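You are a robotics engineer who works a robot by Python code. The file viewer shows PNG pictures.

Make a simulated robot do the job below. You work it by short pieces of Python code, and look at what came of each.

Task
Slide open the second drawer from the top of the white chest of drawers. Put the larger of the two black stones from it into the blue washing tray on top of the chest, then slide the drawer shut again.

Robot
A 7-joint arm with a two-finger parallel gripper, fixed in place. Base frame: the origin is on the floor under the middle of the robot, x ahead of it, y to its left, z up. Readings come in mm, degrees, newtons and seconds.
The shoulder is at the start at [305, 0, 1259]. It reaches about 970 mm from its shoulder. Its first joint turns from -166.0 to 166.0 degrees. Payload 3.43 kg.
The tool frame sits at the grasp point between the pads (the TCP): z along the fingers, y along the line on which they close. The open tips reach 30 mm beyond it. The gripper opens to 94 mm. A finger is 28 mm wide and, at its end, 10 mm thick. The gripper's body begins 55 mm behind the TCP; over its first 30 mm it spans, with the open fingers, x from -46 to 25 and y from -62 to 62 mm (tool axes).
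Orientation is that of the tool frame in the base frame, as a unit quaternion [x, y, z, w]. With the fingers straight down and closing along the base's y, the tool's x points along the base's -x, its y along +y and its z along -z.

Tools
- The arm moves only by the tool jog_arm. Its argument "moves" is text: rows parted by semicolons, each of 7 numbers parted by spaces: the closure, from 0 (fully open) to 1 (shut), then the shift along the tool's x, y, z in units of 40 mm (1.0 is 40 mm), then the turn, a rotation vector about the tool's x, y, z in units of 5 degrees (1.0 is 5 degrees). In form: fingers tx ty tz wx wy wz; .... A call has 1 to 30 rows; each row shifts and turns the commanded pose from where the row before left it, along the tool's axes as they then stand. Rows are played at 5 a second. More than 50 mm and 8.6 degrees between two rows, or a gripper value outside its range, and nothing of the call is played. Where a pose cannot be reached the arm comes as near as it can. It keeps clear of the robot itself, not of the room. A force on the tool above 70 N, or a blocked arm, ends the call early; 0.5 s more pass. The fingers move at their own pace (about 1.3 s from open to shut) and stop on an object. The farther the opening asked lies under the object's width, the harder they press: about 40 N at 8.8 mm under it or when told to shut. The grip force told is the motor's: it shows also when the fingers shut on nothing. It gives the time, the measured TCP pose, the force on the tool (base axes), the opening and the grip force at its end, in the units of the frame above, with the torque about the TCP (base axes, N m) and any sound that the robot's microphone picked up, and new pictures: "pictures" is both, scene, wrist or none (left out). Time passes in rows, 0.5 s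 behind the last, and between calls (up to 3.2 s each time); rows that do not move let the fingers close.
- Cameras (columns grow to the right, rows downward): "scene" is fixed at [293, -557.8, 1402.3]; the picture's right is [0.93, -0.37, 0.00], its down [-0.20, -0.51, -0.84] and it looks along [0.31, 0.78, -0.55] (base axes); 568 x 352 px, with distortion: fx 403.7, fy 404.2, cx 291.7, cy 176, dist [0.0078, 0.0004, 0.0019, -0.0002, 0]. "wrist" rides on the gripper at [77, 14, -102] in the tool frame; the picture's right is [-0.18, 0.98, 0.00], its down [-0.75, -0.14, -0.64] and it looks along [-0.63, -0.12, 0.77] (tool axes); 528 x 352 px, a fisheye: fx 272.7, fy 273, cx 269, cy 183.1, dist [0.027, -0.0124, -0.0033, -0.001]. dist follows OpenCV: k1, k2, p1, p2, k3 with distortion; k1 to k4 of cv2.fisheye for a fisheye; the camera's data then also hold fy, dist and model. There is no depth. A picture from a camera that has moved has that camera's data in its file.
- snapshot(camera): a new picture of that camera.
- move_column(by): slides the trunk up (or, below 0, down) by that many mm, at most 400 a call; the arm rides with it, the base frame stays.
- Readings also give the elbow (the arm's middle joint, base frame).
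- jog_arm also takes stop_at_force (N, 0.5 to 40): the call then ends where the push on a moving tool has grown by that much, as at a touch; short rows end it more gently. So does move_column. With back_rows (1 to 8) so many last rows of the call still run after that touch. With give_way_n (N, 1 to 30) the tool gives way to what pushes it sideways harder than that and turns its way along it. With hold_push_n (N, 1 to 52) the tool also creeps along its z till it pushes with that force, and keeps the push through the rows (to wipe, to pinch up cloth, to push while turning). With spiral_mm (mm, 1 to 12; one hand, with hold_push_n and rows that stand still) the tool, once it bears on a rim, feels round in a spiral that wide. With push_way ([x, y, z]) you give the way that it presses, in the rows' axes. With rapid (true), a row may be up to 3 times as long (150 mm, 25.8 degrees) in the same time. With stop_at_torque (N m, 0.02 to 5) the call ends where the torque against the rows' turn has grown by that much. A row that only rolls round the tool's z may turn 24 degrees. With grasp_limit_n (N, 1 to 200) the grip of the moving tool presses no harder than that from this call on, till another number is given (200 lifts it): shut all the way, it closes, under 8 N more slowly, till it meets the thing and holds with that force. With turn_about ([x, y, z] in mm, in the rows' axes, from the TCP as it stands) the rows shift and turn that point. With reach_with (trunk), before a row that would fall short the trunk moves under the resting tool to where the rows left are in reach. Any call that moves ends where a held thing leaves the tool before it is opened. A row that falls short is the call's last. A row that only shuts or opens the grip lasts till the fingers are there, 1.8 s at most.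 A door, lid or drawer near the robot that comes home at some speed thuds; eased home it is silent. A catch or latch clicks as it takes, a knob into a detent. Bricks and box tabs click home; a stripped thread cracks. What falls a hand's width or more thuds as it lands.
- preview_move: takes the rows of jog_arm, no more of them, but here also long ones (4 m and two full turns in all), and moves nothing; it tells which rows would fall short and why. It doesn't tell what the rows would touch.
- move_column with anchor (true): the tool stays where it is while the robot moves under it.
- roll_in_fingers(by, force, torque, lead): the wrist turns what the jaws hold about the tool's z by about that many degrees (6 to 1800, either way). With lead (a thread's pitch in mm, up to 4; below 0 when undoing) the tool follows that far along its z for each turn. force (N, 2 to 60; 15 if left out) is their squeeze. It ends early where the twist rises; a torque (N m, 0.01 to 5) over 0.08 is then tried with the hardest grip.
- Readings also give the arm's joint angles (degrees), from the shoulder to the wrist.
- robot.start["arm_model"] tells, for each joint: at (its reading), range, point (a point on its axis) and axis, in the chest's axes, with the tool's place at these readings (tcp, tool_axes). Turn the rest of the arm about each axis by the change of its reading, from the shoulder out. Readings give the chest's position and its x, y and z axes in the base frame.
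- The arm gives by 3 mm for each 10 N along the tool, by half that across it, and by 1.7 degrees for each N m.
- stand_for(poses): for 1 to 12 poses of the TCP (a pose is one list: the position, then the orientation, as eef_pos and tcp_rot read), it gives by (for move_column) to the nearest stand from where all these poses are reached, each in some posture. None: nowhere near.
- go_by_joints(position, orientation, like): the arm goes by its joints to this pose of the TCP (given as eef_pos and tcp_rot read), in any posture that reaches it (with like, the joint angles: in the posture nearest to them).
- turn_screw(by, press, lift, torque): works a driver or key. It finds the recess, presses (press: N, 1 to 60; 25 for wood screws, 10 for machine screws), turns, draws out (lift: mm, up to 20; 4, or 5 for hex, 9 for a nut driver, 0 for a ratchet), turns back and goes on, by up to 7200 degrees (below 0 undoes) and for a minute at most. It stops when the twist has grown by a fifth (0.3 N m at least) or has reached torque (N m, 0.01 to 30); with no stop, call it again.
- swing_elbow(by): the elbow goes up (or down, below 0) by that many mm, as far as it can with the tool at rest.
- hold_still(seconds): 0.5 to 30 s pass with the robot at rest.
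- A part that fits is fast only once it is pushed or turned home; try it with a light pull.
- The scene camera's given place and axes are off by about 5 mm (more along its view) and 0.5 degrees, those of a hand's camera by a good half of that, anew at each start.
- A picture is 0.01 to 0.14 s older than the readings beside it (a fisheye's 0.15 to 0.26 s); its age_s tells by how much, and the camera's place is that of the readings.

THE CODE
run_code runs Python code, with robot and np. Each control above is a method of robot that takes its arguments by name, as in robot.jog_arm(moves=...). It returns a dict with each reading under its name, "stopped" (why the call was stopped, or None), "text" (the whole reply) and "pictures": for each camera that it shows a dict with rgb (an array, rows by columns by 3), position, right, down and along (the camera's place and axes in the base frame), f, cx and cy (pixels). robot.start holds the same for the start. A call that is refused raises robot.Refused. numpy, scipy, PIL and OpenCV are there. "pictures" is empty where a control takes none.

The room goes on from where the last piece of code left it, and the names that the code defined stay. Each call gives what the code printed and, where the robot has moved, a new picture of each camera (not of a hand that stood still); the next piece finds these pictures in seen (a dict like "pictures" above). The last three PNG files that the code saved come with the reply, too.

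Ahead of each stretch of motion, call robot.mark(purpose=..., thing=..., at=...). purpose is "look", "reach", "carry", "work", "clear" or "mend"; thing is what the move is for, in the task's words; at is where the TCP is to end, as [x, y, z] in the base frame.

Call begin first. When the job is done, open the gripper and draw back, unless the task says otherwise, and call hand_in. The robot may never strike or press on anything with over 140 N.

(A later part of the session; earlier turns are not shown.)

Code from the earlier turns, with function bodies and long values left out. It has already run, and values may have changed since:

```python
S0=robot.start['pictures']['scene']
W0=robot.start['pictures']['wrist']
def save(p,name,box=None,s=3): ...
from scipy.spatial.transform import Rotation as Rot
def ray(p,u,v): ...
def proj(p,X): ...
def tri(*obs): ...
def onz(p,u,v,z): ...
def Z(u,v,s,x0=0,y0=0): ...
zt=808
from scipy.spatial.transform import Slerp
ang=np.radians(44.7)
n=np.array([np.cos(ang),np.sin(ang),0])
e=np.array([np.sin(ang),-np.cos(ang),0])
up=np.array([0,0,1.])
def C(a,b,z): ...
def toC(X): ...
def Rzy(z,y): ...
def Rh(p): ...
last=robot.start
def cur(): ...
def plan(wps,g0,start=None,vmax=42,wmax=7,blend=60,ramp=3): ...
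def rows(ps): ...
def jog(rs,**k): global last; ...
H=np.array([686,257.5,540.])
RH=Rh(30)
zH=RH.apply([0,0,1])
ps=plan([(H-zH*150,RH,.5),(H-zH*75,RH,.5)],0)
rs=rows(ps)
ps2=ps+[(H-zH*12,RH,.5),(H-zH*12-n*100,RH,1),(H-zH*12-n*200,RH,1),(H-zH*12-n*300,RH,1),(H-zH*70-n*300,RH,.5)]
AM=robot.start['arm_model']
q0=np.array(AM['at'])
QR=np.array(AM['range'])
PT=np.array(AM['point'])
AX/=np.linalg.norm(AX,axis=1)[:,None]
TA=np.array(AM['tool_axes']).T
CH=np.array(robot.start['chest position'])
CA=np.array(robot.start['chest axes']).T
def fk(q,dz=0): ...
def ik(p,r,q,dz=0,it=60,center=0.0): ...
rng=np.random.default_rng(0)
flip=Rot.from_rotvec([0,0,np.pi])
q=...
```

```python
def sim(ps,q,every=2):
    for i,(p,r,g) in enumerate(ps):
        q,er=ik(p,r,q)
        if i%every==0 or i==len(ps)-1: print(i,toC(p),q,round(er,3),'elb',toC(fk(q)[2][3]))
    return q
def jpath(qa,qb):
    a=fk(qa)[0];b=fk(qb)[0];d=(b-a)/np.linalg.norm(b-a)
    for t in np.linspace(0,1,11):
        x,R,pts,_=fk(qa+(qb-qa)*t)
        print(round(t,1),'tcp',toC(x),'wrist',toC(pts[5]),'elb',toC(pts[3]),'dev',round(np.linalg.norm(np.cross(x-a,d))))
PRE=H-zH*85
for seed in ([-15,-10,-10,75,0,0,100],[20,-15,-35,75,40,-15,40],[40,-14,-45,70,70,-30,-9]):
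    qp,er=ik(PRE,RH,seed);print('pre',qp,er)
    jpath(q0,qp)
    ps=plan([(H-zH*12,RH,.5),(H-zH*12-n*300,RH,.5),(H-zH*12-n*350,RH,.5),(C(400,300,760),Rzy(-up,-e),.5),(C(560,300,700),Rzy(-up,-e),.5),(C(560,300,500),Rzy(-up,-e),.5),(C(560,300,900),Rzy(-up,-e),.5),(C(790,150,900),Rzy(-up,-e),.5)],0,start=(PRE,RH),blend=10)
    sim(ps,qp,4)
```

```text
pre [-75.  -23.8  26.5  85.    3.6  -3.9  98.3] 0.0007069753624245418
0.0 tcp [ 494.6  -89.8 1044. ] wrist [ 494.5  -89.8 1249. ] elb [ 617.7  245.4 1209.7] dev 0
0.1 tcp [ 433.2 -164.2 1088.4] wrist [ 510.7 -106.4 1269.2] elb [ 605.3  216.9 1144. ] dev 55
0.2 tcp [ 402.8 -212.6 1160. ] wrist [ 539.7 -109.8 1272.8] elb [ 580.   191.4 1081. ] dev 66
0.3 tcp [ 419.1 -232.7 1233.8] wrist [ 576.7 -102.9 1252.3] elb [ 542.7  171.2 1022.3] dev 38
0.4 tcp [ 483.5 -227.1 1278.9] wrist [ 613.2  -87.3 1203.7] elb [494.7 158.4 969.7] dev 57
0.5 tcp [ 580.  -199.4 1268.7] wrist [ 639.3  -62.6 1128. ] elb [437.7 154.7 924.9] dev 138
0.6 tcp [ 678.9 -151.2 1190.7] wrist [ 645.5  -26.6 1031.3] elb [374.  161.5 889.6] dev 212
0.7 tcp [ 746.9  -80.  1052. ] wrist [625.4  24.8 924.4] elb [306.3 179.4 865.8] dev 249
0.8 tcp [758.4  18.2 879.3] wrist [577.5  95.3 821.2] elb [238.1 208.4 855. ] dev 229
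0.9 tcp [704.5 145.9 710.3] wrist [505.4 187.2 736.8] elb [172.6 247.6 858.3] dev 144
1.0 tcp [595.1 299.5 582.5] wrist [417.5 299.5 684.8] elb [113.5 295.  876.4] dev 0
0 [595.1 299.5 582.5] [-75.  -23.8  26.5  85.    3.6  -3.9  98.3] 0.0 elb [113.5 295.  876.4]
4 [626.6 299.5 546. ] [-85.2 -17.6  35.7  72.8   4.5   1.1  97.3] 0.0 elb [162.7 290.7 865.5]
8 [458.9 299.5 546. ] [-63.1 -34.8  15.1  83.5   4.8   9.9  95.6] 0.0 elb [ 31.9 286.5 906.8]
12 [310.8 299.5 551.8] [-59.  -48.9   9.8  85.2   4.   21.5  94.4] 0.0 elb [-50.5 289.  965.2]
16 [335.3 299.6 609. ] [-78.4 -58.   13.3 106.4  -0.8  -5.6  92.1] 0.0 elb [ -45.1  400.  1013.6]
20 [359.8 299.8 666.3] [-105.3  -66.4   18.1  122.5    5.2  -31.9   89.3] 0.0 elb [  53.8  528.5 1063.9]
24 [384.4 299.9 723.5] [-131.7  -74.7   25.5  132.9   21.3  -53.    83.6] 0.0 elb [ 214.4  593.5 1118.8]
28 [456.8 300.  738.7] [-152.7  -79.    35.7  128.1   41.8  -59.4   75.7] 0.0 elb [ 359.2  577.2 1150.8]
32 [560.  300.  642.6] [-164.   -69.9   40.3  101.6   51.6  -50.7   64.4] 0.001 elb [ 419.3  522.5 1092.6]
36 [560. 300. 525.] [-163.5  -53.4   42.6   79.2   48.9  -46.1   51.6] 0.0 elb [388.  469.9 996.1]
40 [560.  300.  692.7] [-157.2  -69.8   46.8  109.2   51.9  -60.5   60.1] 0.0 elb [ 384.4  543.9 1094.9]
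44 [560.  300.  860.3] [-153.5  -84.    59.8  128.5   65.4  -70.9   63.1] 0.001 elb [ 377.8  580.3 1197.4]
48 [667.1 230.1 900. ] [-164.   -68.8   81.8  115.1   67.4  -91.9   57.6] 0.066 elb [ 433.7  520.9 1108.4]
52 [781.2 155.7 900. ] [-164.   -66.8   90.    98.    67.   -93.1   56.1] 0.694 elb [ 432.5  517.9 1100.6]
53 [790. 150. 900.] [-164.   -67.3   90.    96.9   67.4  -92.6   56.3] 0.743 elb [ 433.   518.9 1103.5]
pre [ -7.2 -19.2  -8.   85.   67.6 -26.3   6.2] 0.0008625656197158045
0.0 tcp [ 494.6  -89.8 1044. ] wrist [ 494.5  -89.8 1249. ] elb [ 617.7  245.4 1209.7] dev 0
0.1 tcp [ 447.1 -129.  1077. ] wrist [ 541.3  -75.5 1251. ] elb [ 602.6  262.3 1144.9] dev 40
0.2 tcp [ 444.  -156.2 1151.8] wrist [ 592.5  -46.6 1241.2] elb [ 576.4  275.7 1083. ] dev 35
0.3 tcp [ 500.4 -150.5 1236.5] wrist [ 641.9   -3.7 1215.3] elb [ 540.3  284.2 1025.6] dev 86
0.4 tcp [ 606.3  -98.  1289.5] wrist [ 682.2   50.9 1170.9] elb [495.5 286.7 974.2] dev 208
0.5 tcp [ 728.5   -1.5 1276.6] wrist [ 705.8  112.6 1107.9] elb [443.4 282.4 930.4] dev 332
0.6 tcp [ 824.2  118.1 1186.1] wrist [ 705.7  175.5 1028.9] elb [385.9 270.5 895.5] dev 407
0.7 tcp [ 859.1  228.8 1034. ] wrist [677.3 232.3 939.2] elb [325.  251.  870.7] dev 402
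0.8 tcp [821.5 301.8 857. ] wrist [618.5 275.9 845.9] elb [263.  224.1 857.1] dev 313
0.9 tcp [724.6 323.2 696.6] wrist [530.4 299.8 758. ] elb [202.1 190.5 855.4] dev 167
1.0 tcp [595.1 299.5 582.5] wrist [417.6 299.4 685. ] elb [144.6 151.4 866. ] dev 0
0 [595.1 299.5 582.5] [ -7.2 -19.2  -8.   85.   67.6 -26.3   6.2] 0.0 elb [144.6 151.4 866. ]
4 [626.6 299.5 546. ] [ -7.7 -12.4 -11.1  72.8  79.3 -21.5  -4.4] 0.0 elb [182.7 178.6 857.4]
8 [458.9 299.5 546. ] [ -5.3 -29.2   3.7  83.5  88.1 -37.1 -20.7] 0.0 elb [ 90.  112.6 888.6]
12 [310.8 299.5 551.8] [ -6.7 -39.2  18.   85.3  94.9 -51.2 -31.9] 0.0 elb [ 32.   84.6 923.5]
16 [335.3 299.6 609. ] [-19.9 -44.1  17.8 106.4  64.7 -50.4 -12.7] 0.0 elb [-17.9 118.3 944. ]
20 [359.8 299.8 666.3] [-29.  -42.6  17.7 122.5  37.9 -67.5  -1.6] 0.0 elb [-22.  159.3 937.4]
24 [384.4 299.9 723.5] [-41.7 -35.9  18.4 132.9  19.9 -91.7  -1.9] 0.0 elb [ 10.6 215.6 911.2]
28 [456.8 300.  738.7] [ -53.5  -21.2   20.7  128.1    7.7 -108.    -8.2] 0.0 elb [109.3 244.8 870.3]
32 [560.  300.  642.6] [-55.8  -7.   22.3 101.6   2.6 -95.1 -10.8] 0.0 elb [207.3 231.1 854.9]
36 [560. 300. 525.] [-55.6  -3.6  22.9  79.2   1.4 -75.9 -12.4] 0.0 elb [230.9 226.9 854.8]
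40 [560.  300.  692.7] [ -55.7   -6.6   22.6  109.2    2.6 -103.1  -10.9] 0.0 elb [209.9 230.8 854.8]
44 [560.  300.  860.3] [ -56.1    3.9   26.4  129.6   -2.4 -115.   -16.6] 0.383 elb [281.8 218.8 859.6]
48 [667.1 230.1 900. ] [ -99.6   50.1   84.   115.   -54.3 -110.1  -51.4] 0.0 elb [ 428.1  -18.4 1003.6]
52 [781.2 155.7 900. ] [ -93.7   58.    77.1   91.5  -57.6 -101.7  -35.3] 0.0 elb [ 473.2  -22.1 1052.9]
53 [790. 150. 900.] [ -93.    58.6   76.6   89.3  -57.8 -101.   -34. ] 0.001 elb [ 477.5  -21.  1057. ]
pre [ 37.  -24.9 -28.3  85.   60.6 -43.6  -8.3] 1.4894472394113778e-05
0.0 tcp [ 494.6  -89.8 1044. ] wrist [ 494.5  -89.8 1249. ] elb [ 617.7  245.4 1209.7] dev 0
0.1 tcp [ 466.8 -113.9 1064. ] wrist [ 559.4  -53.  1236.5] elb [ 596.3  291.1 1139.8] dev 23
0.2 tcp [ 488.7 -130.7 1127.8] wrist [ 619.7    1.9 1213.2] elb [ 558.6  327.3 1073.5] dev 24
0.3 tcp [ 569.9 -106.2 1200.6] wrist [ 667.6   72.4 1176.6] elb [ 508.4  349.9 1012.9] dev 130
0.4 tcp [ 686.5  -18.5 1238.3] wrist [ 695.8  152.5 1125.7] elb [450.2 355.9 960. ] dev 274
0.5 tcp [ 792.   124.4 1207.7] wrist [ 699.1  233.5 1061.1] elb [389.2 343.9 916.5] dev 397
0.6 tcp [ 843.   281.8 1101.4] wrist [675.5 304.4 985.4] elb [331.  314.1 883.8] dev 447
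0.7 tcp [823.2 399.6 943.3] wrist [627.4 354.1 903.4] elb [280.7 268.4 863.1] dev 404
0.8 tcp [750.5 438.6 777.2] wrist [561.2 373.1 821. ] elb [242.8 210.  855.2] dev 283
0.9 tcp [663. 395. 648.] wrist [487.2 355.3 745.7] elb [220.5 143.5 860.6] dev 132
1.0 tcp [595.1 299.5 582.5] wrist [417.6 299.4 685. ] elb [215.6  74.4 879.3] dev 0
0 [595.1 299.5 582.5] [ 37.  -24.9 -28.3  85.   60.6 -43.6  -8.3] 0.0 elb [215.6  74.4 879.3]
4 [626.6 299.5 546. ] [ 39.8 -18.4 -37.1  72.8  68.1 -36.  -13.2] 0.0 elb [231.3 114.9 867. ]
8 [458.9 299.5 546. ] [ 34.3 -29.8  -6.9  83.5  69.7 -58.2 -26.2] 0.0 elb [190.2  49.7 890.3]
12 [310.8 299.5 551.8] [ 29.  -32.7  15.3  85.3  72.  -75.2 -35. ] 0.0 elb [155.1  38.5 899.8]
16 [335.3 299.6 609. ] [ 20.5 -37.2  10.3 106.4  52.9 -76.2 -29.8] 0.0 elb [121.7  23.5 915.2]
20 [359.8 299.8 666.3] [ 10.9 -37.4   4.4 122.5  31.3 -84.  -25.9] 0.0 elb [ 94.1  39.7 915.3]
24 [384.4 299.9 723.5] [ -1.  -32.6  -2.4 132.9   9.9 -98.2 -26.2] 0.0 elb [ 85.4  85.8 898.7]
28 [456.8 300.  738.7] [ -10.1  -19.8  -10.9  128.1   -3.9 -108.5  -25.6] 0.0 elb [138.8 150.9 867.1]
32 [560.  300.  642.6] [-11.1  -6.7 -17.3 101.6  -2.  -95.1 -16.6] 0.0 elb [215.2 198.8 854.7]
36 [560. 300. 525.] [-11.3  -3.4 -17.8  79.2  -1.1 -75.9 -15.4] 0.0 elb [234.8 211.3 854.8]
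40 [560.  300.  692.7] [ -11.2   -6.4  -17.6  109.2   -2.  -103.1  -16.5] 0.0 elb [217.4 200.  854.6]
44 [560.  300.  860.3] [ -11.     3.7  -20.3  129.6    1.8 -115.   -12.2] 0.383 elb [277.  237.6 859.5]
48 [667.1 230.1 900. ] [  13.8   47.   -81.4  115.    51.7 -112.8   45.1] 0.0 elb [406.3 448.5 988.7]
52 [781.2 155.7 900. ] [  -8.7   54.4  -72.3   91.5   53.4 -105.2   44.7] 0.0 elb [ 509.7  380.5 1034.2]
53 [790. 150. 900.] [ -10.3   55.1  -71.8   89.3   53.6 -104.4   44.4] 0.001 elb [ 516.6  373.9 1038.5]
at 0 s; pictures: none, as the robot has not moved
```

```python
def prev(wps,start=None):
    p0,r0=start or cur()
    ps=[(p0,r0,0)]+[(np.array(w[0],float),w[1],w[2]) for w in wps]
    return robot.preview_move(moves='; '.join(rows(ps)))['text']
def simq(ps,q):
    m=1e9;E=0;L=0
    for p,r,g in ps:
        qn,er=ik(p,r,q);L+=np.abs(qn-q).sum();q=qn;E=max(E,er);m=min(m,(q-QR[:,0]).min(),(QR[:,1]-q).min())
    return q,round(m,1),round(E,3),round(L)
R0=cur()[1]
def mid(Ra,Rb,t): return Slerp([0,1],Rot.concatenate([Ra,Rb]))(t)
for nm,R_ in (('A',RH),('B',RH*flip)):
  for via,t in (((500,100,800),.5),((480,0,750),.5),((500,50,700),.6),((400,50,750),.5),((500,50,700),.3),((500,50,700),.9),((520,100,650),.7)):
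    ps=plan([(C(*via),mid(R0,R_,t),.3),(H-zH*130,R_,.5),(PRE,R_,.5)],0)
    ps2=ps+[(H-zH*12,R_,.5),(H-zH*12-n*150,R_,1),(H-zH*12-n*350,R_,1)]
    print(nm,via,t,len(ps)-1,simq(ps,q0),simq(ps2,q0))
    if len(ps2)>31: ps2=ps2[:-3][::2]+ps2[-3:]
    print('   ',robot.preview_move(moves='; '.join(rows(ps2)))['text'][:200])
```

```text
A (500, 100, 800) 0.5 19 (array([ -24.5,   68.5, -147. ,   99. , -164. ,   79.1,   83.3]), np.float64(0.0), np.float64(1.007), 410) (array([ -56.3,   43.3, -147. ,  100.9, -164. ,  113.3,  113.6]), np.float64(0.0), np.float64(1.204), 592)
    would fall short: row 9, 10, 11, 12, 13, 14, 15, 16, 17, 18, 19, 20, 21, 22 (row 9: joint 3, 5 at its end (1 is at the shoulder); short by 16.0 mm and 2.0 degrees; another posture of the arm reaches t
A (480, 0, 750) 0.5 20 (array([ -24.5,   68.5, -147. ,   99. , -164. ,   79.1,   83.3]), np.float64(0.0), np.float64(1.007), 382) (array([ -56.3,   43.3, -147. ,  100.9, -164. ,  113.3,  113.6]), np.float64(0.0), np.float64(1.204), 564)
    would fall short: row 10, 11, 12, 13, 14, 15, 16, 17, 18, 19, 20, 21, 22, 23 (row 10: the arm would meet the robot's body; short by 33.0 mm and 4.0 degrees; another posture of the arm reaches the last
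A (500, 50, 700) 0.6 20 (array([ -24.5,   68.5, -147. ,   99. , -164. ,   79.1,   83.3]), np.float64(0.0), np.float64(1.007), 391) (array([ -56.3,   43.3, -147. ,  100.9, -164. ,  113.3,  113.6]), np.float64(0.0), np.float64(1.204), 573)
    would fall short: row 10, 11, 12, 13, 14, 15, 16, 17, 18, 19, 20, 21, 22, 23 (row 10: joint 3, 5 at its end (1 is at the shoulder); short by 31.0 mm and 4.0 degrees; another posture of the arm reaches
A (400, 50, 750) 0.5 20 (array([ -24.5,   68.5, -147. ,   99. , -164. ,   79.1,   83.3]), np.float64(0.0), np.float64(1.008), 398) (array([ -56.3,   43.3, -147. ,  100.9, -164. ,  113.3,  113.6]), np.float64(0.0), np.float64(1.204), 580)
    would fall short: row 9, 10, 11, 12, 13, 14, 15, 16, 17, 18, 19, 20, 21, 22, 23 (row 9: joint 3, 5 at its end (1 is at the shoulder); short by 11.0 mm and 1.0 degrees; another posture of the arm reach
A (500, 50, 700) 0.3 21 (array([ -24.5,   68.5, -147. ,   99. , -164. ,   79.1,   83.3]), np.float64(0.0), np.float64(1.007), 415) (array([ -56.3,   43.3, -147. ,  100.9, -164. ,  113.3,  113.6]), np.float64(0.0), np.float64(1.204), 597)
    would fall short: row 12, 13, 14, 15, 16, 17, 18, 19, 20, 21, 22, 23, 24 (row 12: joint 3, 5 at its end (1 is at the shoulder); short by 31.0 mm and 5.0 degrees; another posture of the arm reaches the
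A (500, 50, 700) 0.9 21 (array([ -24.5,   68.5, -147. ,   99. , -164. ,   79.1,   83.3]), np.float64(0.0), np.float64(1.009), 425) (array([ -56.3,   43.3, -147. ,  100.9, -164. ,  113.3,  113.6]), np.float64(0.0), np.float64(1.204), 607)
    would fall short: row 9, 10, 11, 12, 13, 14, 15, 16, 17, 18, 19, 20, 21, 22, 23, 24 (row 9: the arm would meet the robot's body; short by 23.0 mm and 4.0 degrees; another posture of the arm reaches th
A (520, 100, 650) 0.7 20 (array([ -24.5,   68.5, -147. ,   99. , -164. ,   79.1,   83.3]), np.float64(0.0), np.float64(1.007), 402) (array([ -56.3,   43.3, -147. ,  100.9, -164. ,  113.3,  113.6]), np.float64(0.0), np.float64(1.204), 584)
    would fall short: row 10, 11, 12, 13, 14, 15, 16, 17, 18, 19, 20, 21, 22, 23 (row 10: joint 3, 5 at its end (1 is at the shoulder); short by 39.0 mm and 5.0 degrees; another posture of the arm reaches
B (500, 100, 800) 0.5 25 (array([ -24.5,   68.5, -147. ,   99. , -164. ,   79.1,  -96.7]), np.float64(0.0), np.float64(1.006), 337) (array([ -56.2,   43.3, -147. ,  101. , -164. ,  113.4,  -66.4]), np.float64(0.0), np.float64(1.204), 519)
    would fall short: row 15, 16, 17, 18, 19, 20, 21, 22, 23, 24, 25, 26, 27, 28 (row 15: joint 3, 5 at its end (1 is at the shoulder); short by 14.0 mm and 3.0 degrees; another posture of the arm reaches
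B (480, 0, 750) 0.5 25 (array([ -24.5,   68.5, -147. ,   99. , -164. ,   79.1,  -96.7]), np.float64(0.0), np.float64(1.005), 348) (array([ -56.2,   43.3, -147. ,  101. , -164. ,  113.4,  -66.4]), np.float64(0.0), np.float64(1.204), 530)
    would fall short: row 7, 8, 9, 10, 11, 12, 13, 14, 15, 16, 17, 18, 19, 20, 21, 22, 23, 24, 25, 26, 27, 28 (row 7: the arm would meet the robot's body; short by 26.0 mm and 6.0 degrees; another posture
B (500, 50, 700) 0.6 25 (array([ -24.5,   68.5, -147. ,   99. , -164. ,   79.1,  -96.7]), np.float64(0.0), np.float64(1.005), 344) (array([ -56.2,   43.3, -147. ,  101. , -164. ,  113.4,  -66.4]), np.float64(0.0), np.float64(1.204), 526)
    would fall short: row 16, 17, 18, 19, 20, 21, 22, 23, 24, 25, 26, 27, 28 (row 16: joint 3, 5 at its end (1 is at the shoulder); short by 14.0 mm and 3.0 degrees; another posture of the arm reaches the
B (400, 50, 750) 0.5 25 (array([ -24.5,   68.5, -147. ,   99. , -164. ,   79.1,  -96.7]), np.float64(0.0), np.float64(1.006), 382) (array([ -56.2,   43.3, -147. ,  101. , -164. ,  113.4,  -66.4]), np.float64(0.0), np.float64(1.204), 564)
    would fall short: row 7, 8, 9, 10, 11, 12, 13, 14, 15, 16, 17, 18, 19, 20, 21, 22, 23, 24, 25, 26, 27, 28 (row 7: the arm would meet the robot's body; short by 30.0 mm and 6.0 degrees; another posture
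B (500, 50, 700) 0.3 27 (array([ -24.5,   68.5, -147. ,   99. , -164. ,   79.1,  -96.7]), np.float64(0.0), np.float64(1.006), 346) (array([ -56.2,   43.3, -147. ,  101. , -164. ,  113.4,  -66.4]), np.float64(0.0), np.float64(1.204), 528)
    would fall short: row 16, 17, 18, 19, 20, 21, 22, 23, 24, 25, 26, 27, 28, 29, 30 (row 16: joint 3, 5 at its end (1 is at the shoulder); short by 10.0 mm and 4.0 degrees; another posture of the arm rea
B (500, 50, 700) 0.9 29 (array([ -24.5,   68.5, -147. ,   99. , -164. ,   79.1,  -96.7]), np.float64(0.0), np.float64(1.007), 381) (array([ -56.2,   43.3, -147. ,  101. , -164. ,  113.4,  -66.4]), np.float64(0.0), np.float64(1.204), 563)
    would fall short: row 4, 5, 6, 7, 8, 9, 10, 11, 12, 13, 14, 15, 16, 17 (row 4: the arm would meet the robot's body; short by 30.0 mm and 10.0 degrees; another posture of the arm reaches the last pose;
B (520, 100, 650) 0.7 25 (array([ -24.5,   68.5, -147. ,   99. , -164. ,   79.1,  -96.7]), np.float64(0.0), np.float64(1.005), 341) (array([ -56.2,   43.3, -147. ,  101. , -164. ,  113.4,  -66.4]), np.float64(0.0), np.float64(1.204), 523)
    would fall short: row 16, 17, 18, 19, 20, 21, 22, 23, 24, 25, 26, 27, 28 (row 16: joint 3, 5 at its end (1 is at the shoulder); short by 15.0 mm and 3.0 degrees; another posture of the arm reaches the
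at 0 s; pictures: scene, wrist
```

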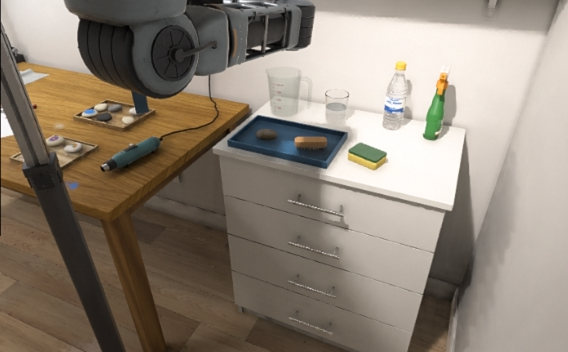

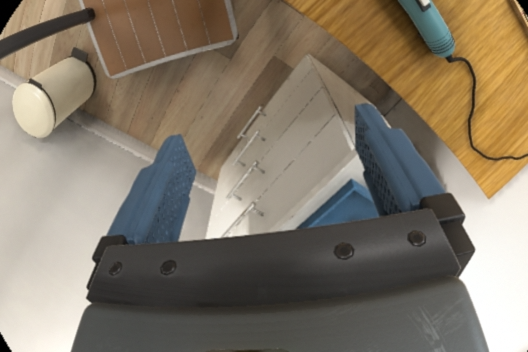

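```python
def boxd(P,lo,hi): return np.linalg.norm(np.maximum(0,np.maximum(np.array(lo)-P,P-np.array(hi))),axis=-1)
MC=np.stack([n,e,up],1)
def clear(q,drawer=0):
    x,R,pts,_=fk(q)
    hand=x+R.apply([[0,52,30],[0,-52,30],[0,0,-80],[77,14,-102],[0,0,-140],[0,0,-205]]);rad=[12,12,70,35,60,70]
    arm=[pts[3]+(pts[5]-pts[3])*t for t in (0,.33,.66)]
    P=np.r_[hand,arm];rad=np.array(rad+[75,65,65]);Pc=P@MC
    d=[(boxd(Pc,[662,-40,0],[1140,650,830])-rad).min(),(boxd(Pc,[900,-40,0],[1140,650,1060])-rad).min(),(boxd(Pc,[370,-1500,0],[1140,-155,765])-rad).min(),
       (np.linalg.norm(P[:,:2]-[80,280],axis=1)-rad-35).min(),(np.linalg.norm(P[:,:2]-[80,-280],axis=1)-rad-35).min()]
    if drawer: d.append((boxd(Pc,[703-drawer,-20,455],[703,630,622])-rad).min())
    return np.array(d)
def jeval(qa,qb,drawer=0):
    Q=[qa+(qb-qa)*t for t in np.linspace(0,1,15)];X=np.array([fk(q)[0] for q in Q]);d=X[-1]-X[0];d/=np.linalg.norm(d)
    return np.min([clear(q,drawer) for q in Q],0),np.linalg.norm(np.cross(X-X[0],d),axis=1).max(),np.linalg.norm(np.diff(X,axis=0),axis=1).sum(),min(X[0,2],X[-1,2])-X[:,2].min()
res=[]
for back in (85,160):
  for nm,R_ in (('A',RH),('B',RH*flip)):
    for i in range(130):
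        q,er=ik(H-zH*back,R_,rng.uniform(QR[:,0],QR[:,1]),it=40)
        if er<2e-3:
            c,dev,L,sink=jeval(q0,q);res.append((back,nm,q,c,dev,L,sink))
print(len(res))
for r in sorted([r for r in res if r[3][:3].min()>15],key=lambda r:r[5])[:40]: print(r[0],r[1],r[2],r[3].round(),round(r[4]),round(r[5]),round(r[6]),toC(fk(r[2])[2][3]))
```

```text
197
160 B [-123.2  -49.2   22.1   97.8  116.4   42.2 -156. ] [ 68. 232.  47. -21. 196.] 245 1421 0 [175.5 492.5 968.5]
160 A [-115.8  -46.9   23.    97.7  114.7   36.2   19.5] [ 45. 232.  54. -31. 188.] 233 1428 0 [144.5 474.  957.7]
160 A [-163.   -59.3   11.4   97.7  132.8   73.6   48.9] [  68.  233.   59. -100.  223.] 313 1439 1 [ 379.   498.2 1020.7]
160 B [-164.   -59.5   11.    97.7  133.4   74.3 -130.4] [  68.  233.   66. -101.  221.] 315 1441 2 [ 384.1  496.1 1021.7]
160 B [-164.   -59.5   11.    97.7  -46.6  -74.3   49.6] [ 68. 233.  93. -60. 221.] 441 1698 53 [ 384.2  496.2 1021.8]
160 A [ 98.6 -49.3 -22.   97.7  30.5 -89.4 -44.2] [ 40.  94. 194. 126. 275.] 540 1834 39 [452.   57.5 969. ]
160 B [102.7 -50.6 -21.3  97.8  27.6 -91.3 132.5] [ 68. 111. 198. 126. 275.] 547 1876 43 [467.5  70.9 975.1]
160 A [153.5 -61.3  -5.6  97.7 164.   96.4  84.7] [ 68. 204. 239. 126.  96.] 626 2064 32 [ 534.1  322.1 1031.7]
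160 A [153.5 -61.3  -5.6  97.7 164.   96.4  84.7] [ 68. 204. 239. 126.  96.] 626 2064 32 [ 534.1  322.1 1031.7]
160 B [153.5 -61.3  -5.6  97.7 164.   96.4 -95.4] [ 68. 204. 239. 126.  98.] 626 2064 32 [ 534.1  322.1 1031.8]
160 A [164.  -61.9  -1.4  97.7 155.2  92.8  74.9] [ 68. 211. 239. 126.  52.] 649 2145 25 [ 512.3  376.7 1034.9]
160 A [164.  -61.9  -1.4  97.7 155.2  92.8  74.9] [ 68. 211. 239. 126.  52.] 649 2145 25 [ 512.3  376.7 1034.9]
160 A [164.  -61.9  -1.4  97.7 155.2  92.8  74.9] [ 68. 211. 239. 126.  52.] 649 2145 25 [ 512.3  376.7 1034.9]
160 B [ 164.   -61.9   -1.4   97.7  155.2   92.8 -105.1] [ 68. 211. 239. 126.  55.] 649 2145 25 [ 512.4  376.7 1035. ]
160 A [130.5 -57.9 -14.   97.7   4.6 -98.7 -72.8] [ 68. 153. 233. 126. 263.] 599 2229 76 [ 537.8  196.5 1012.8]
160 B [133.8 -58.6 -12.9  97.8   1.5 -98.8 103.8] [ 68. 145. 237. 126. 262.] 606 2278 79 [ 541.2  214.6 1016.6]
160 A [ 162.4  -61.9   -2.1   97.7  -23.4  -93.5 -103.6] [ 68. 168. 239. 126. 110.] 683 2692 82 [ 516.5  368.7 1034.8]
160 B [164.  -61.9  -1.4  97.7 -24.8 -92.8  74.9] [ 68. 146. 239. 126.  95.] 689 2715 81 [ 512.4  376.8 1035.2]
at 0 s; pictures: none, as the robot has not moved
```

```python
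from scipy.optimize import minimize
import time
def fkb(Q):
    Q=np.atleast_2d(Q);N=len(Q);R=np.tile(np.eye(3),(N,1,1));t=np.zeros((N,3));pts=[]
    for i in range(7):
        pts.append(R@PT[i]+t)
        a=np.radians(Q[:,i]-q0[i])[:,None,None];k=AX[i];K=np.array([[0,-k[2],k[1]],[k[2],0,-k[0]],[-k[1],k[0],0]])
        Ri=np.eye(3)+np.sin(a)*K+(1-np.cos(a))*(K@K)
        t=np.einsum('nij,nj->ni',R,PT[i]-Ri@PT[i])+t;R=R@Ri
    return (R@np.array(AM['tcp'])+t)@CA.T+CH,CA@R@TA,np.stack(pts,1)@CA.T+CH
HP=np.array([[0,52,30],[0,-52,30],[0,0,-80],[77,14,-102],[0,0,-140],[0,0,-205]]);RAD=np.array([12,12,70,35,60,70,75,65,65])
def pathinfo(qs,m=12):
    Q=np.concatenate([np.linspace(a,b,m,endpoint=False) for a,b in zip(qs[:-1],qs[1:])]+[[qs[-1]]])
    X,R,pts=fkb(Q)
    P=np.concatenate([X[:,None]+np.einsum('nij,kj->nki',R,HP),np.stack([pts[:,3]+(pts[:,5]-pts[:,3])*t for t in (0,.33,.66)],1)],1);Pc=P@MC
    d=np.array([(boxd(Pc,[662,-40,600],[1140,650,830])-RAD).min(1),(boxd(Pc,[370,-1500,0],[1140,-155,765])-RAD).min(1),(np.linalg.norm(P[...,:2]-[80,280],axis=-1)-RAD-35).min(1)])
    L=np.linalg.norm(np.diff(X,axis=0),axis=1).sum()
    A=np.degrees(np.arccos(np.clip((np.einsum('nij,nij->n',R[1:],R[:-1])-1)/2,-1,1))).sum()
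    return L,A,d,X
def opt(qp,k=1):
    def cost(x):
        qs=[q0,*x.reshape(k,7),qp];L,A,d,_=pathinfo(qs)
        return L+1.5*A+.05*(np.maximum(0,70-d)**2).sum()+.3*np.abs(np.diff(qs,axis=0)).sum()
    best=None
    for i in range(3):
        x0=np.linspace(q0,qp,k+2)[1:-1].ravel()+rng.normal(0,10,7*k)
        r=minimize(cost,x0,method='L-BFGS-B',bounds=[(a+8,b-8) for a,b in QR]*k,options=dict(maxiter=60,eps=1e-3))
        if best is None or r.fun<best.fun: best=r
    qs=[q0,*best.x.reshape(k,7),qp];L,A,d,X=pathinfo(qs);print(np.array(qs[1:]),round(L),round(A),d.min(1));print((X[::3]@MC).round().tolist());return qs
t0=time.time()
qA,_=ik(PRE,RH,[-7,-19,-8,85,68,-26,6]);qsA=opt(qA)
qB,_=ik(PRE,RH*flip,[-7,-19,-8,85,-112,26,6]);qsB=opt(qB)
qA2,_=ik(PRE,RH,[-40,-19,8,85,55,-12,35]);qsA2=opt(qA2)
print(time.time()-t0)
```

```text
[[ -7.9 107.8 -48.4 139.  -61.7 107.  -18. ]
 [ -7.1 -19.2  -8.   85.   67.6 -26.3   6.2]] 1880 364 [-41.4 238.6 126.2]
[[495.0, -90.0, 1044.0], [518.0, -51.0, 1125.0], [522.0, -5.0, 1196.0], [509.0, 43.0, 1256.0], [482.0, 88.0, 1302.0], [450.0, 62.0, 1416.0], [663.0, 275.0, 1468.0], [823.0, 461.0, 1053.0], [595.0, 299.0, 582.0]]
[[ -13.6   80.6  -73.9  139.   -95.2   96.8  -15.5]
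 [  -7.1  -19.2   -8.    85.  -112.4   26.4    6.2]] 1137 230 [-70.  238.6 126.2]
[[495.0, -90.0, 1044.0], [508.0, -69.0, 1063.0], [521.0, -46.0, 1082.0], [531.0, -21.0, 1101.0], [540.0, 5.0, 1118.0], [643.0, -43.0, 1169.0], [786.0, 52.0, 1125.0], [815.0, 214.0, 895.0], [595.0, 299.0, 582.0]]
[[ 11.3 -51.4 -33.5 105.4 -57.3  96.6  26.2]
 [-50.3 -20.2  15.5  85.   64.4 -11.6  26.2]] 756 344 [  2.9 112.4  54.5]
[[495.0, -90.0, 1044.0], [468.0, -93.0, 1022.0], [479.0, -78.0, 1021.0], [488.0, -42.0, 997.0], [451.0, -32.0, 957.0], [478.0, 122.0, 858.0], [503.0, 265.0, 740.0], [538.0, 335.0, 633.0], [595.0, 299.0, 583.0]]
1.8107407093048096
at 0 s; pictures: none, as the robot has not moved
```

```python
def opt(qp,starts=14):
    def cost(x):
        qs=[q0,x,qp];L,A,d,_=pathinfo(qs)
        return L+1.5*A+.3*(np.maximum(0,np.minimum(80,d[:,-1:]-1)-d)**2).sum()+.3*np.abs(np.diff(qs,axis=0)).sum()
    c=rng.uniform(np.minimum(q0,qp)-30,np.maximum(q0,qp)+30,(1500,7)).clip(QR[:,0]+8,QR[:,1]-8);c=sorted(c,key=cost)[:starts]
    rr=sorted([minimize(cost,x0,method='L-BFGS-B',bounds=[(a+8,b-8) for a,b in QR],options=dict(maxiter=80,eps=1e-3)) for x0 in c],key=lambda r:r.fun)
    qs=[q0,rr[0].x,qp];L,A,d,X=pathinfo(qs);print(np.array(qs[1:]),round(L),round(A),d.min(1),round(rr[0].fun));print((X[::3]@MC).round().tolist());return qs
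t0=time.time()
qsA=opt(qA);qsB=opt(qB);qsA2=opt(qA2)
qB3,_=ik(PRE,RH*flip,[-60,-22,15,85,0,-4,-80]);qsB3=opt(qB3)
qA3,_=ik(PRE,RH,[-60,-22,15,85,0,-4,100]);qsA3=opt(qA3)
qB4,_=ik(PRE,RH*flip,[37,-25,-28,85,-119,44,-8]);qsB4=opt(qB4)
qA4,_=ik(PRE,RH,[37,-25,-28,85,61,-44,-8]);qsA4=opt(qA4)
print(time.time()-t0)
```

```text
[[  8.  -30.7 -50.2  82.2 -26.9  96.8   6.2]
 [ -7.1 -19.2  -8.   85.   67.6 -26.3   6.2]] 703 346 [ 0.8 89.3 79. ] 1409
[[495.0, -90.0, 1044.0], [474.0, -85.0, 1011.0], [486.0, -75.0, 1008.0], [515.0, -37.0, 981.0], [499.0, -6.0, 904.0], [583.0, 141.0, 810.0], [602.0, 260.0, 687.0], [593.0, 307.0, 595.0], [595.0, 299.0, 582.0]]
[[  17.   -38.7  -39.1  127.  -112.4   96.8  -18.9]
 [  -7.1  -19.2   -8.    85.  -112.4   26.4    6.2]] 659 232 [ -0.4 146.9  79.5] 1145
[[495.0, -90.0, 1044.0], [498.0, -88.0, 1018.0], [527.0, -65.0, 1002.0], [548.0, -26.0, 967.0], [531.0, -11.0, 920.0], [569.0, 37.0, 827.0], [593.0, 109.0, 733.0], [602.0, 200.0, 649.0], [595.0, 299.0, 582.0]]
[[ 11.9 -26.6 -58.4  84.6 -34.   98.7  15.2]
 [-50.3 -20.2  15.5  85.   64.4 -11.6  26.2]] 658 336 [ 1.6 79.8 85.7] 1367
[[495.0, -90.0, 1044.0], [476.0, -77.0, 1000.0], [478.0, -71.0, 991.0], [500.0, -52.0, 980.0], [508.0, -34.0, 941.0], [576.0, 90.0, 851.0], [600.0, 211.0, 727.0], [595.0, 286.0, 623.0], [595.0, 299.0, 583.0]]
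[[ 18.2 -28.5 -48.  115.1 -94.1  96.8 -54.1]
 [-75.2 -23.8  26.6  85.    2.7  -4.  -80.8]] 633 248 [  2.9 176.2 101.9] 1209
[[495.0, -90.0, 1044.0], [500.0, -80.0, 1009.0], [520.0, -63.0, 988.0], [541.0, -40.0, 965.0], [548.0, -31.0, 942.0], [563.0, 18.0, 906.0], [589.0, 113.0, 817.0], [603.0, 220.0, 696.0], [595.0, 299.0, 583.0]]
[[ 14.4 -25.  -52.1  91.7 -52.5 101.   47. ]
 [-75.2 -23.8  26.6  85.    2.7  -3.9  99.2]] 627 334 [  2.9 105.2 120.6] 1347
[[495.0, -90.0, 1044.0], [492.0, -75.0, 1005.0], [501.0, -59.0, 986.0], [516.0, -37.0, 967.0], [517.0, -21.0, 939.0], [556.0, 35.0, 867.0], [583.0, 120.0, 761.0], [593.0, 217.0, 658.0], [595.0, 299.0, 583.0]]
[[  18.5  -38.9  -22.6  125.5 -105.7   98.7  -18.9]
 [  36.9  -24.9  -28.3   85.  -119.4   43.6   -8.3]] 713 230 [ -2.4 221.8  79.6] 1191
[[495.0, -90.0, 1044.0], [514.0, -83.0, 1040.0], [564.0, -27.0, 1024.0], [576.0, 56.0, 960.0], [509.0, 87.0, 872.0], [561.0, 134.0, 805.0], [594.0, 188.0, 731.0], [605.0, 244.0, 656.0], [595.0, 299.0, 582.0]]
[[  8.4 -34.9 -42.4  83.9 -26.4  96.8  -8.3]
 [ 36.9 -24.9 -28.3  85.   60.6 -43.6  -8.3]] 761 362 [  0.9 110.8  78.8] 1486
[[495.0, -90.0, 1044.0], [476.0, -87.0, 1021.0], [497.0, -67.0, 1021.0], [526.0, -11.0, 983.0], [487.0, 29.0, 889.0], [581.0, 189.0, 793.0], [593.0, 298.0, 662.0], [586.0, 318.0, 574.0], [595.0, 299.0, 582.0]]
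30.029619216918945
at 0 s; pictures: none, as the robot has not moved
```

```python
RB=RH*flip
qm=qsB[1];xm,Rm,pm,_=fk(qm);jpath(q0,qm)
print(np.round(Rm.as_matrix().T@MC,2).tolist(),np.degrees((R0.inv()*Rm).magnitude()),np.degrees((RB.inv()*Rm).magnitude()))
ps=plan([(H-zH*150,RB,.5),(PRE,RB,.5)],0,start=(xm,Rm));q=sim(ps,qm,3)
ps=plan([(H-zH*12,RB,.5),(H-zH*12-n*330,RB,.5)],0,start=(PRE,RB),blend=5);q=sim(ps,q,3)
```

```text
0.0 tcp [ 494.6  -89.8 1044. ] wrist [ 494.5  -89.8 1249. ] elb [ 617.7  245.4 1209.7] dev 0
0.1 tcp [ 491.8  -90.1 1029.9] wrist [ 522.6  -60.3 1230.3] elb [ 595.6  276.9 1129.9] dev 10
0.2 tcp [ 494.5  -89.2 1021.3] wrist [ 548.   -25.5 1208.6] elb [ 556.4  299.4 1055.3] dev 13
0.3 tcp [ 502.5  -85.2 1015.4] wrist [ 568.4   13.7 1182.5] elb [503.2 309.5 989. ] dev 12
0.4 tcp [ 514.3  -77.1 1009.7] wrist [ 581.2   55.4 1151.1] elb [440.5 304.7 933.9] dev 13
0.5 tcp [ 527.4  -64.8 1002. ] wrist [ 584.2   96.7 1114.8] elb [373.2 284.  892.2] dev 20
0.6 tcp [539.  -49.4 990.8] wrist [ 576.1  134.1 1074.3] elb [306.4 247.7 865.7] dev 28
0.7 tcp [546.4 -33.  975.7] wrist [ 556.4  163.9 1031.7] elb [244.9 197.6 855.7] dev 31
0.8 tcp [547.7 -19.  957.4] wrist [526.3 182.4 989.4] elb [193.2 137.  862.5] dev 28
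0.9 tcp [542.2 -10.6 938. ] wrist [488.2 186.7 950.8] elb [154.5  69.9 886.2] dev 18
1.0 tcp [530.6 -11.2 920.2] wrist [445.4 175.2 919. ] elb [130.9   1.5 925.8] dev 0
[[0.83, 0.38, 0.4], [0.37, 0.16, -0.92], [0.42, -0.91, 0.01]] 149.47197976083217 79.90120468668931
0 [530.6 -11.2 920.2] [  17.   -38.7  -39.1  127.  -112.4   96.8  -18.9] 0.0 elb [130.9   1.5 925.8]
3 [531.7  29.5 880.2] [  19.2  -41.   -31.7  124.8 -112.2   94.6  -20.5] 0.0 elb [130.4  -9.5 933.2]
6 [533.8 110.9 800.2] [  25.6  -42.   -22.3  118.3 -113.    87.9  -21.3] 0.0 elb [149.7 -19.2 935.5]
9 [536.  192.3 720.2] [  33.6  -39.8  -18.5  109.9 -116.2   77.8  -19.5] 0.0 elb [182.9 -13.  925.9]
12 [540.1 272.2 640.6] [  42.6  -35.5  -20.1   99.7 -121.8   63.9  -15.2] 0.0 elb [221.    9.9 909.7]
15 [586.1 299.5 587.7] [  49.   -29.2  -29.9   86.9 -123.5   51.4  -13.4] 0.0 elb [247.6  48.7 891. ]
16 [595.1 299.5 582.5] [  49.8  -28.2  -31.8   85.  -123.1   49.9  -13.6] 0.0 elb [250.4  55.  888.5]
0 [595.1 299.5 582.5] [  49.8  -28.2  -31.8   85.  -123.1   49.9  -13.6] 0.0 elb [250.4  55.  888.5]
3 [647.5 299.5 552.3] [  55.6  -21.3  -45.9   72.2 -118.2   40.   -14.7] 0.0 elb [266.5 100.2 873.9]
6 [550.  299.5 546. ] [  48.4  -27.3  -24.6   79.3 -116.9   52.6  -23.1] 0.0 elb [241.8  62.3 884.7]
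9 [429.1 299.5 546. ] [  43.8  -31.1   -4.7   84.1 -114.2   67.1  -30.5] 0.0 elb [215.8  39.5 894. ]
12 [338.4 299.5 546. ] [  40.8  -31.1    9.3   83.7 -112.4   77.6  -35.7] 0.0 elb [197.4  40.  894.3]
13 [328.3 299.5 546. ] [  40.5  -31.    10.9   83.4 -112.3   78.8  -36.3] 0.0 elb [195.3  40.9 894. ]
at 0 s; pictures: none, as the robot has not moved
```

```python
for t in (.4,.5,.6,.7,.8):
    qq=q0+(qm-q0)*t;x_,R_,_,_=fk(qq)
    print('t',t,qq,np.degrees((R0.inv()*R_).magnitude()),np.degrees((RB.inv()*R_).magnitude()))
    ps=plan([(H-zH*150,RB,.5),(PRE,RB,.5)],0,start=(x_,R_));q=sim(ps,qq,6)
    ps=plan([(H-zH*12,RB,.5),(H-zH*12-n*330,RB,.5)],0,start=(PRE,RB),blend=5);q=sim(ps[3:],q,20)
```

```text
t 0.4 [ -14.    34.1  -67.8  126.9 -101.4   96.8  -18.9] 57.571050272389726 167.01562680671165
0 [ 514.3  -77.1 1009.7] [ -14.    34.1  -67.8  126.9 -101.4   96.8  -18.9] 0.0 elb [440.5 304.7 933.9]
6 [518.8  -7.7 937. ] [  19.3   -9.5  -66.7  131.  -121.7  115.   -34.4] 0.001 elb [227.  152.3 859.3]
12 [524.9  84.8 840. ] [  22.8  -31.   -33.6  124.7 -124.7  109.   -43.9] 0.0 elb [168.5  40.2 896.9]
18 [530.9 177.4 743. ] [  37.   -36.6  -22.3  112.6 -122.4   94.5  -38.6] 0.0 elb [201.6   2.9 914.2]
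24 [536.9 269.9 646. ] [  53.3  -37.3  -21.8  100.2 -125.7   74.1  -25.2] 0.0 elb [261.7   3.  916.7]
29 [595.1 299.5 582.5] [  63.8  -32.8  -33.7   85.  -128.4   57.6  -20.4] 0.0 elb [298.5  39.9 903. ]
0 [647.5 299.5 552.3] [  70.8  -27.9  -46.1   72.2 -125.5   48.6  -22.4] 0.0 elb [313.4  77.9 890.3]
10 [328.3 299.5 546. ] [  52.4  -30.     8.2   83.4 -118.8   84.9  -39.3] 0.0 elb [232.5  47.  890.8]
t 0.5 [  -8.8   22.   -63.   126.9 -103.3   96.8  -18.9] 72.7654472169901 152.34030206083344
0 [ 527.4  -64.8 1002. ] [  -8.8   22.   -63.   126.9 -103.3   96.8  -18.9] 0.0 elb [373.2 284.  892.2]
6 [529.7   8.3 924.3] [  15.3  -16.1  -53.2  129.1 -119.4  111.4  -33.5] 0.0 elb [199.8 121.1 865.6]
12 [532.8 105.9 820.6] [  25.1  -33.1  -29.2  121.1 -120.7  103.4  -39.4] 0.0 elb [169.2  28.  903. ]
18 [535.8 203.5 717. ] [  39.5  -36.9  -20.7  108.8 -120.7   87.1  -32.6] 0.0 elb [209.4   1.1 915.1]
24 [554.3 293.8 612. ] [  56.   -35.2  -25.4   94.1 -126.9   63.6  -19.1] 0.0 elb [271.5  17.5 909.5]
27 [595.1 299.5 582.5] [  60.6  -31.7  -33.4   85.  -127.1   55.7  -18.7] 0.0 elb [286.5  42.5 899.2]
0 [647.5 299.5 552.3] [  67.4  -26.3  -46.4   72.2 -123.6   46.5  -20.5] 0.0 elb [301.5  82.  886. ]
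10 [328.3 299.5 546. ] [  49.5  -30.2    8.9   83.4 -117.2   83.5  -38.5] 0.0 elb [223.6  45.  891.5]
t 0.6 [  -3.6    9.9  -58.2  127.  -105.1   96.8  -18.9] 88.12250477767566 137.42461855422943
0 [539.  -49.4 990.8] [  -3.6    9.9  -58.2  127.  -105.1   96.8  -18.9] 0.0 elb [306.4 247.7 865.7]
6 [539.   27.6 907.8] [  10.6  -20.3  -41.5  127.1 -115.7  104.8  -30.6] 0.0 elb [174.5 106.9 871.2]
12 [538.9 130.3 797.3] [  22.   -33.5  -23.4  117.7 -116.    94.   -33.1] 0.0 elb [155.5  31.3 903.4]
18 [538.9 232.9 686.7] [  36.4  -35.6  -18.6  105.1 -118.5   75.3  -24.5] 0.0 elb [197.8  10.3 910. ]
24 [586.4 299.5 587.6] [  50.4  -29.6  -30.3   86.9 -123.9   52.1  -14.1] 0.0 elb [252.1  47.1 892.1]
25 [595.1 299.5 582.5] [  51.2  -28.6  -32.1   85.  -123.6   50.6  -14.2] 0.0 elb [254.7  53.1 889.7]
0 [647.5 299.5 552.3] [  57.1  -21.9  -46.1   72.2 -118.8   40.7  -15.4] 0.0 elb [270.3  97.7 875.1]
10 [328.3 299.5 546. ] [  41.5  -30.9   10.7   83.4 -112.8   79.3  -36.5] 0.0 elb [198.6  41.2 893.7]
t 0.7 [   1.5   -2.3  -53.5  127.  -106.9   96.8  -18.9] 103.56368743046042 122.46563647787708
0 [546.4 -33.  975.7] [   1.5   -2.3  -53.5  127.  -106.9   96.8  -18.9] 0.0 elb [244.9 197.6 855.7]
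6 [544.5  48.4 887.3] [  10.4  -25.3  -34.   125.  -113.2   99.1  -28. ] 0.0 elb [153.4  84.4 881.1]
12 [542.1 157.  769.6] [  22.4  -34.7  -19.9  114.3 -113.9   85.9  -28. ] 0.0 elb [152.1  25.8 906.9]
18 [539.6 265.6 651.8] [  37.1  -34.4  -18.4  100.9 -119.3   64.9  -17.3] 0.0 elb [201.4  17.5 905.8]
23 [595.1 299.5 582.5] [  46.   -27.1  -30.9   85.  -121.9   48.   -11.9] 0.0 elb [239.2  60.4 885.4]
0 [647.5 299.5 552.3] [  51.1  -19.7  -45.1   72.3 -116.4   37.7  -12.9] 0.0 elb [255.9 107.8 870.5]
10 [328.3 299.5 546. ] [  37.4  -31.3   11.5   83.4 -110.6   77.1  -35.6] 0.0 elb [185.4  40.3 895. ]
t 0.8 [   6.7  -14.4  -48.7  127.  -108.7   96.8  -18.9] 119.00308121136058 107.68416555755442
0 [547.7 -19.  957.4] [   6.7  -14.4  -48.7  127.  -108.7   96.8  -18.9] 0.0 elb [193.2 137.  862.5]
6 [545.1  73.8 857.7] [  13.7  -31.3  -28.4  122.5 -111.9   94.   -25.8] 0.0 elb [139.   51.2 897. ]
12 [541.7 197.5 724.7] [  27.3  -35.9  -17.8  109.5 -114.5   77.1  -22.7] 0.0 elb [165.   14.1 911.2]
18 [568.  299.5 598.2] [  42.8  -29.9  -25.2   90.7 -122.5   51.7  -11.1] 0.0 elb [226.4  43.5 892.2]
20 [595.1 299.5 582.5] [  44.6  -26.8  -30.6   85.  -121.5   47.3  -11.3] 0.0 elb [235.4  62.5 884.3]
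0 [647.5 299.5 552.3] [  49.5  -19.2  -44.7   72.3 -115.8   37.   -12.3] 0.0 elb [252.4 110.5 869.5]
10 [328.3 299.5 546. ] [  36.4  -31.4   11.7   83.4 -110.    76.5  -35.4] 0.0 elb [182.   40.3 895.4]
at 0 s; pictures: none, as the robot has not moved
```

```python
qq=q0+(qm-q0)*.72
best=min([(np.degrees((R0.inv()*fk(np.r_[qq[:6],a])[1]).magnitude()+(RB.inv()*fk(np.r_[qq[:6],a])[1]).magnitude())+.15*abs(a+19),a) for a in range(-110,-10,10)]);print(best)
qq[6]=best[1];x_,R_,_,_=fk(qq);print(qq,toC(x_),pathinfo([q0,qq])[2].min(1))
robot.mark(purpose='reach',thing='handle of the second drawer from the top',at=(H-zH*12).round().tolist())
last=robot.go_by_joints(position=x_.tolist(),orientation=R_.as_quat().tolist(),like=qq.tolist());print(last['text'])
ps=plan([(H-zH*160,RB,.45),(PRE,RB,.5)],0);rs=rows(ps);print(len(rs))
pv=robot.preview_move(moves='; '.join(rs));print(pv['text'])
ps2=ps[::2]+[ps[-1],(H-zH*12,RB,.5),(H-zH*12-n*150,RB,1),(H-zH*12-n*350,RB,1)]
print(robot.preview_move(moves='; '.join(rows(ps2)))['text'])
sim(ps,np.array(last['joint angles']),4)
```

```text
(np.float64(226.28405181987944), -20)
[   2.6   -4.7  -52.5  127.  -107.3   96.8  -20. ] [547.2 -29.9 972.2] [116.6 186.5 126.2]
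clock: 3.5
eef_pos: [369.2, 406.5, 972.9]
tcp_rot: [-0.51, -0.602, -0.04, 0.613]
ft_force: [0.0, 0.1, 0.0]
ft_torque: [-0.02, -0.02, 0.0]
width: 94.0
grip_force: 0.0
joint angles: [7.3, 76.6, -123.0, 127.1, -16.1, 7.5, -71.2]
elbow: [692.1, -16.5, 1144.5]
trunk travel left (down, up): [-374.0, 116.0]
chest position: [307.6, 0.3, 1257.3]
chest axes: [[1.0, 0.0, -0.0015], [0.0, 1.0, -0.0005], [0.0015, 0.0005, 1.0]]
22
would fall short: row 10, 11, 12, 13, 14 (row 10: joint 3 at its end (1 is at the shoulder); short by 28.0 mm and 7.0 degrees; another posture of the arm reaches the last pose; with reach_with the robot looks for a place from which the rows are in reach)
would fall short: row 5, 6, 7, 8, 9, 10, 11, 12, 13, 14, 15 (row 5: joint 3 at its end (1 is at the shoulder); short by 28.0 mm and 7.0 degrees; another posture of the arm reaches the last pose; with reach_with the robot looks for a place from which the rows are in reach)
0 [548.4 -29.2 972.9] [   7.5   76.5 -123.   126.7  -16.1    8.1  -71.2] 0.0 elb [ 480.   499.8 1144.5]
4 [545.7  18.5 921.6] [  23.4   65.6 -130.7  126.5  -17.1    5.4  -73.9] 0.0 elb [ 377.7  533.7 1069.7]
8 [541.5  94.9 839.6] [  52.    53.  -143.7  121.4  -16.7    5.8  -76.1] 0.0 elb [204.6 517.7 991.8]
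12 [537.3 171.3 757.6] [  78.8   46.3 -147.   114.   -12.6    5.4  -76.3] 0.262 elb [ 86.7 449.8 957.2]
16 [533.  247.7 675.6] [ 101.3   41.5 -147.   107.    -6.3    0.   -75.9] 0.517 elb [ 28.3 367.4 935.7]
20 [567.9 299.5 598.2] [ 104.3   30.3 -147.    92.   -30.1   -6.1  -44.8] 0.375 elb [ 78.1 322.4 894.8]
22 [595.1 299.5 582.5] [  95.8   26.  -147.    85.2  -46.3   -6.   -26.8] 0.137 elb [117.1 324.2 882.8]
at 4 s; pictures: scene, wrist
```

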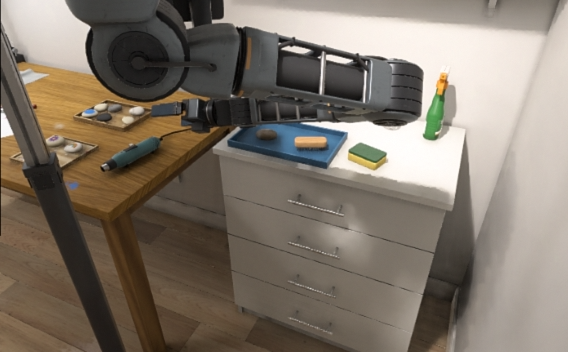

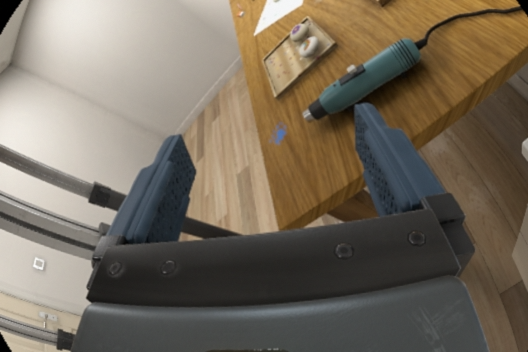

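```python
S1=seen['scene'];W1=seen['wrist'];save(W1,'b.png',s=3)
print('left post clamp',tri((S1,42,175),(W1,100,195)))
for uv in [(62,340),(0,325),(0,212),(95,242),(0,153)]:
    o,d=ray(W1,*uv);print(uv,o,np.round(d,3).tolist(),[(o+d*(y-o[1])/d[1]).round() for y in (250,0,-250)])
qn=np.array(last['joint angles']);print(fk(qn)[0],toC(fk(qn)[2][5]))
def pose(p,r): return [*map(float,p),*map(float,r.as_quat())]
for pch in (15,30,45):
  for nm,R_ in (('A',Rh(pch)),('B',Rh(pch)*flip)):
    print(pch,nm,[robot.stand_for(poses=[pose(H-zH*12-n*d,R_)])['text'] for d in (0,150,250,330)])
```

```text
left post clamp (array([ 65.1, 304.5, 974.5]), [36.4, 36.4])
(62, 340) [ 471.2  389.  1050.5] [-0.777, -0.626, -0.072] [array([ 299.,  250., 1034.]), array([ -12.,    0., 1005.]), array([-322., -250.,  976.])]
(0, 325) [ 471.2  389.  1050.5] [-0.764, -0.629, 0.144] [array([ 302.,  250., 1082.]), array([  -2.,    0., 1140.]), array([-306., -250., 1197.])]
(0, 212) [ 471.2  389.  1050.5] [-0.92, -0.326, 0.216] [array([  79.,  250., 1143.]), array([-627.,    0., 1308.]), array([-1332.,  -250.,  1474.])]
(95, 242) [ 471.2  389.  1050.5] [-0.939, -0.316, -0.133] [array([ 58., 250., 992.]), array([-685.,    0.,  886.]), array([-1428.,  -250.,   781.])]
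(0, 153) [ 471.2  389.  1050.5] [-0.947, -0.159, 0.279] [array([-359.,  250., 1295.]), array([-1853.,     0.,  1736.]), array([-3347.,  -250.,  2177.])]
[366.7 406.6 973.8] [ 550.9  167.6 1024.3]
15 A ['by: -200.0', 'by: -100.0', 'by: -100.0', 'by: -100.0']
15 B ['by: -100.0', 'by: -100.0', 'by: -100.0', 'by: -100.0']
30 A ['by: -100.0', 'by: -100.0', 'by: -100.0', 'by: -100.0']
30 B ['by: -100.0', 'by: -100.0', 'by: 0.0', 'by: -100.0']
45 A ['by: -100.0', 'by: 0.0', 'by: 0.0', 'by: 0.0']
45 B ['by: -100.0', 'by: 0.0', 'by: 0.0', 'by: 0.0']
at 4 s; pictures: scene, wrist, b.png
```

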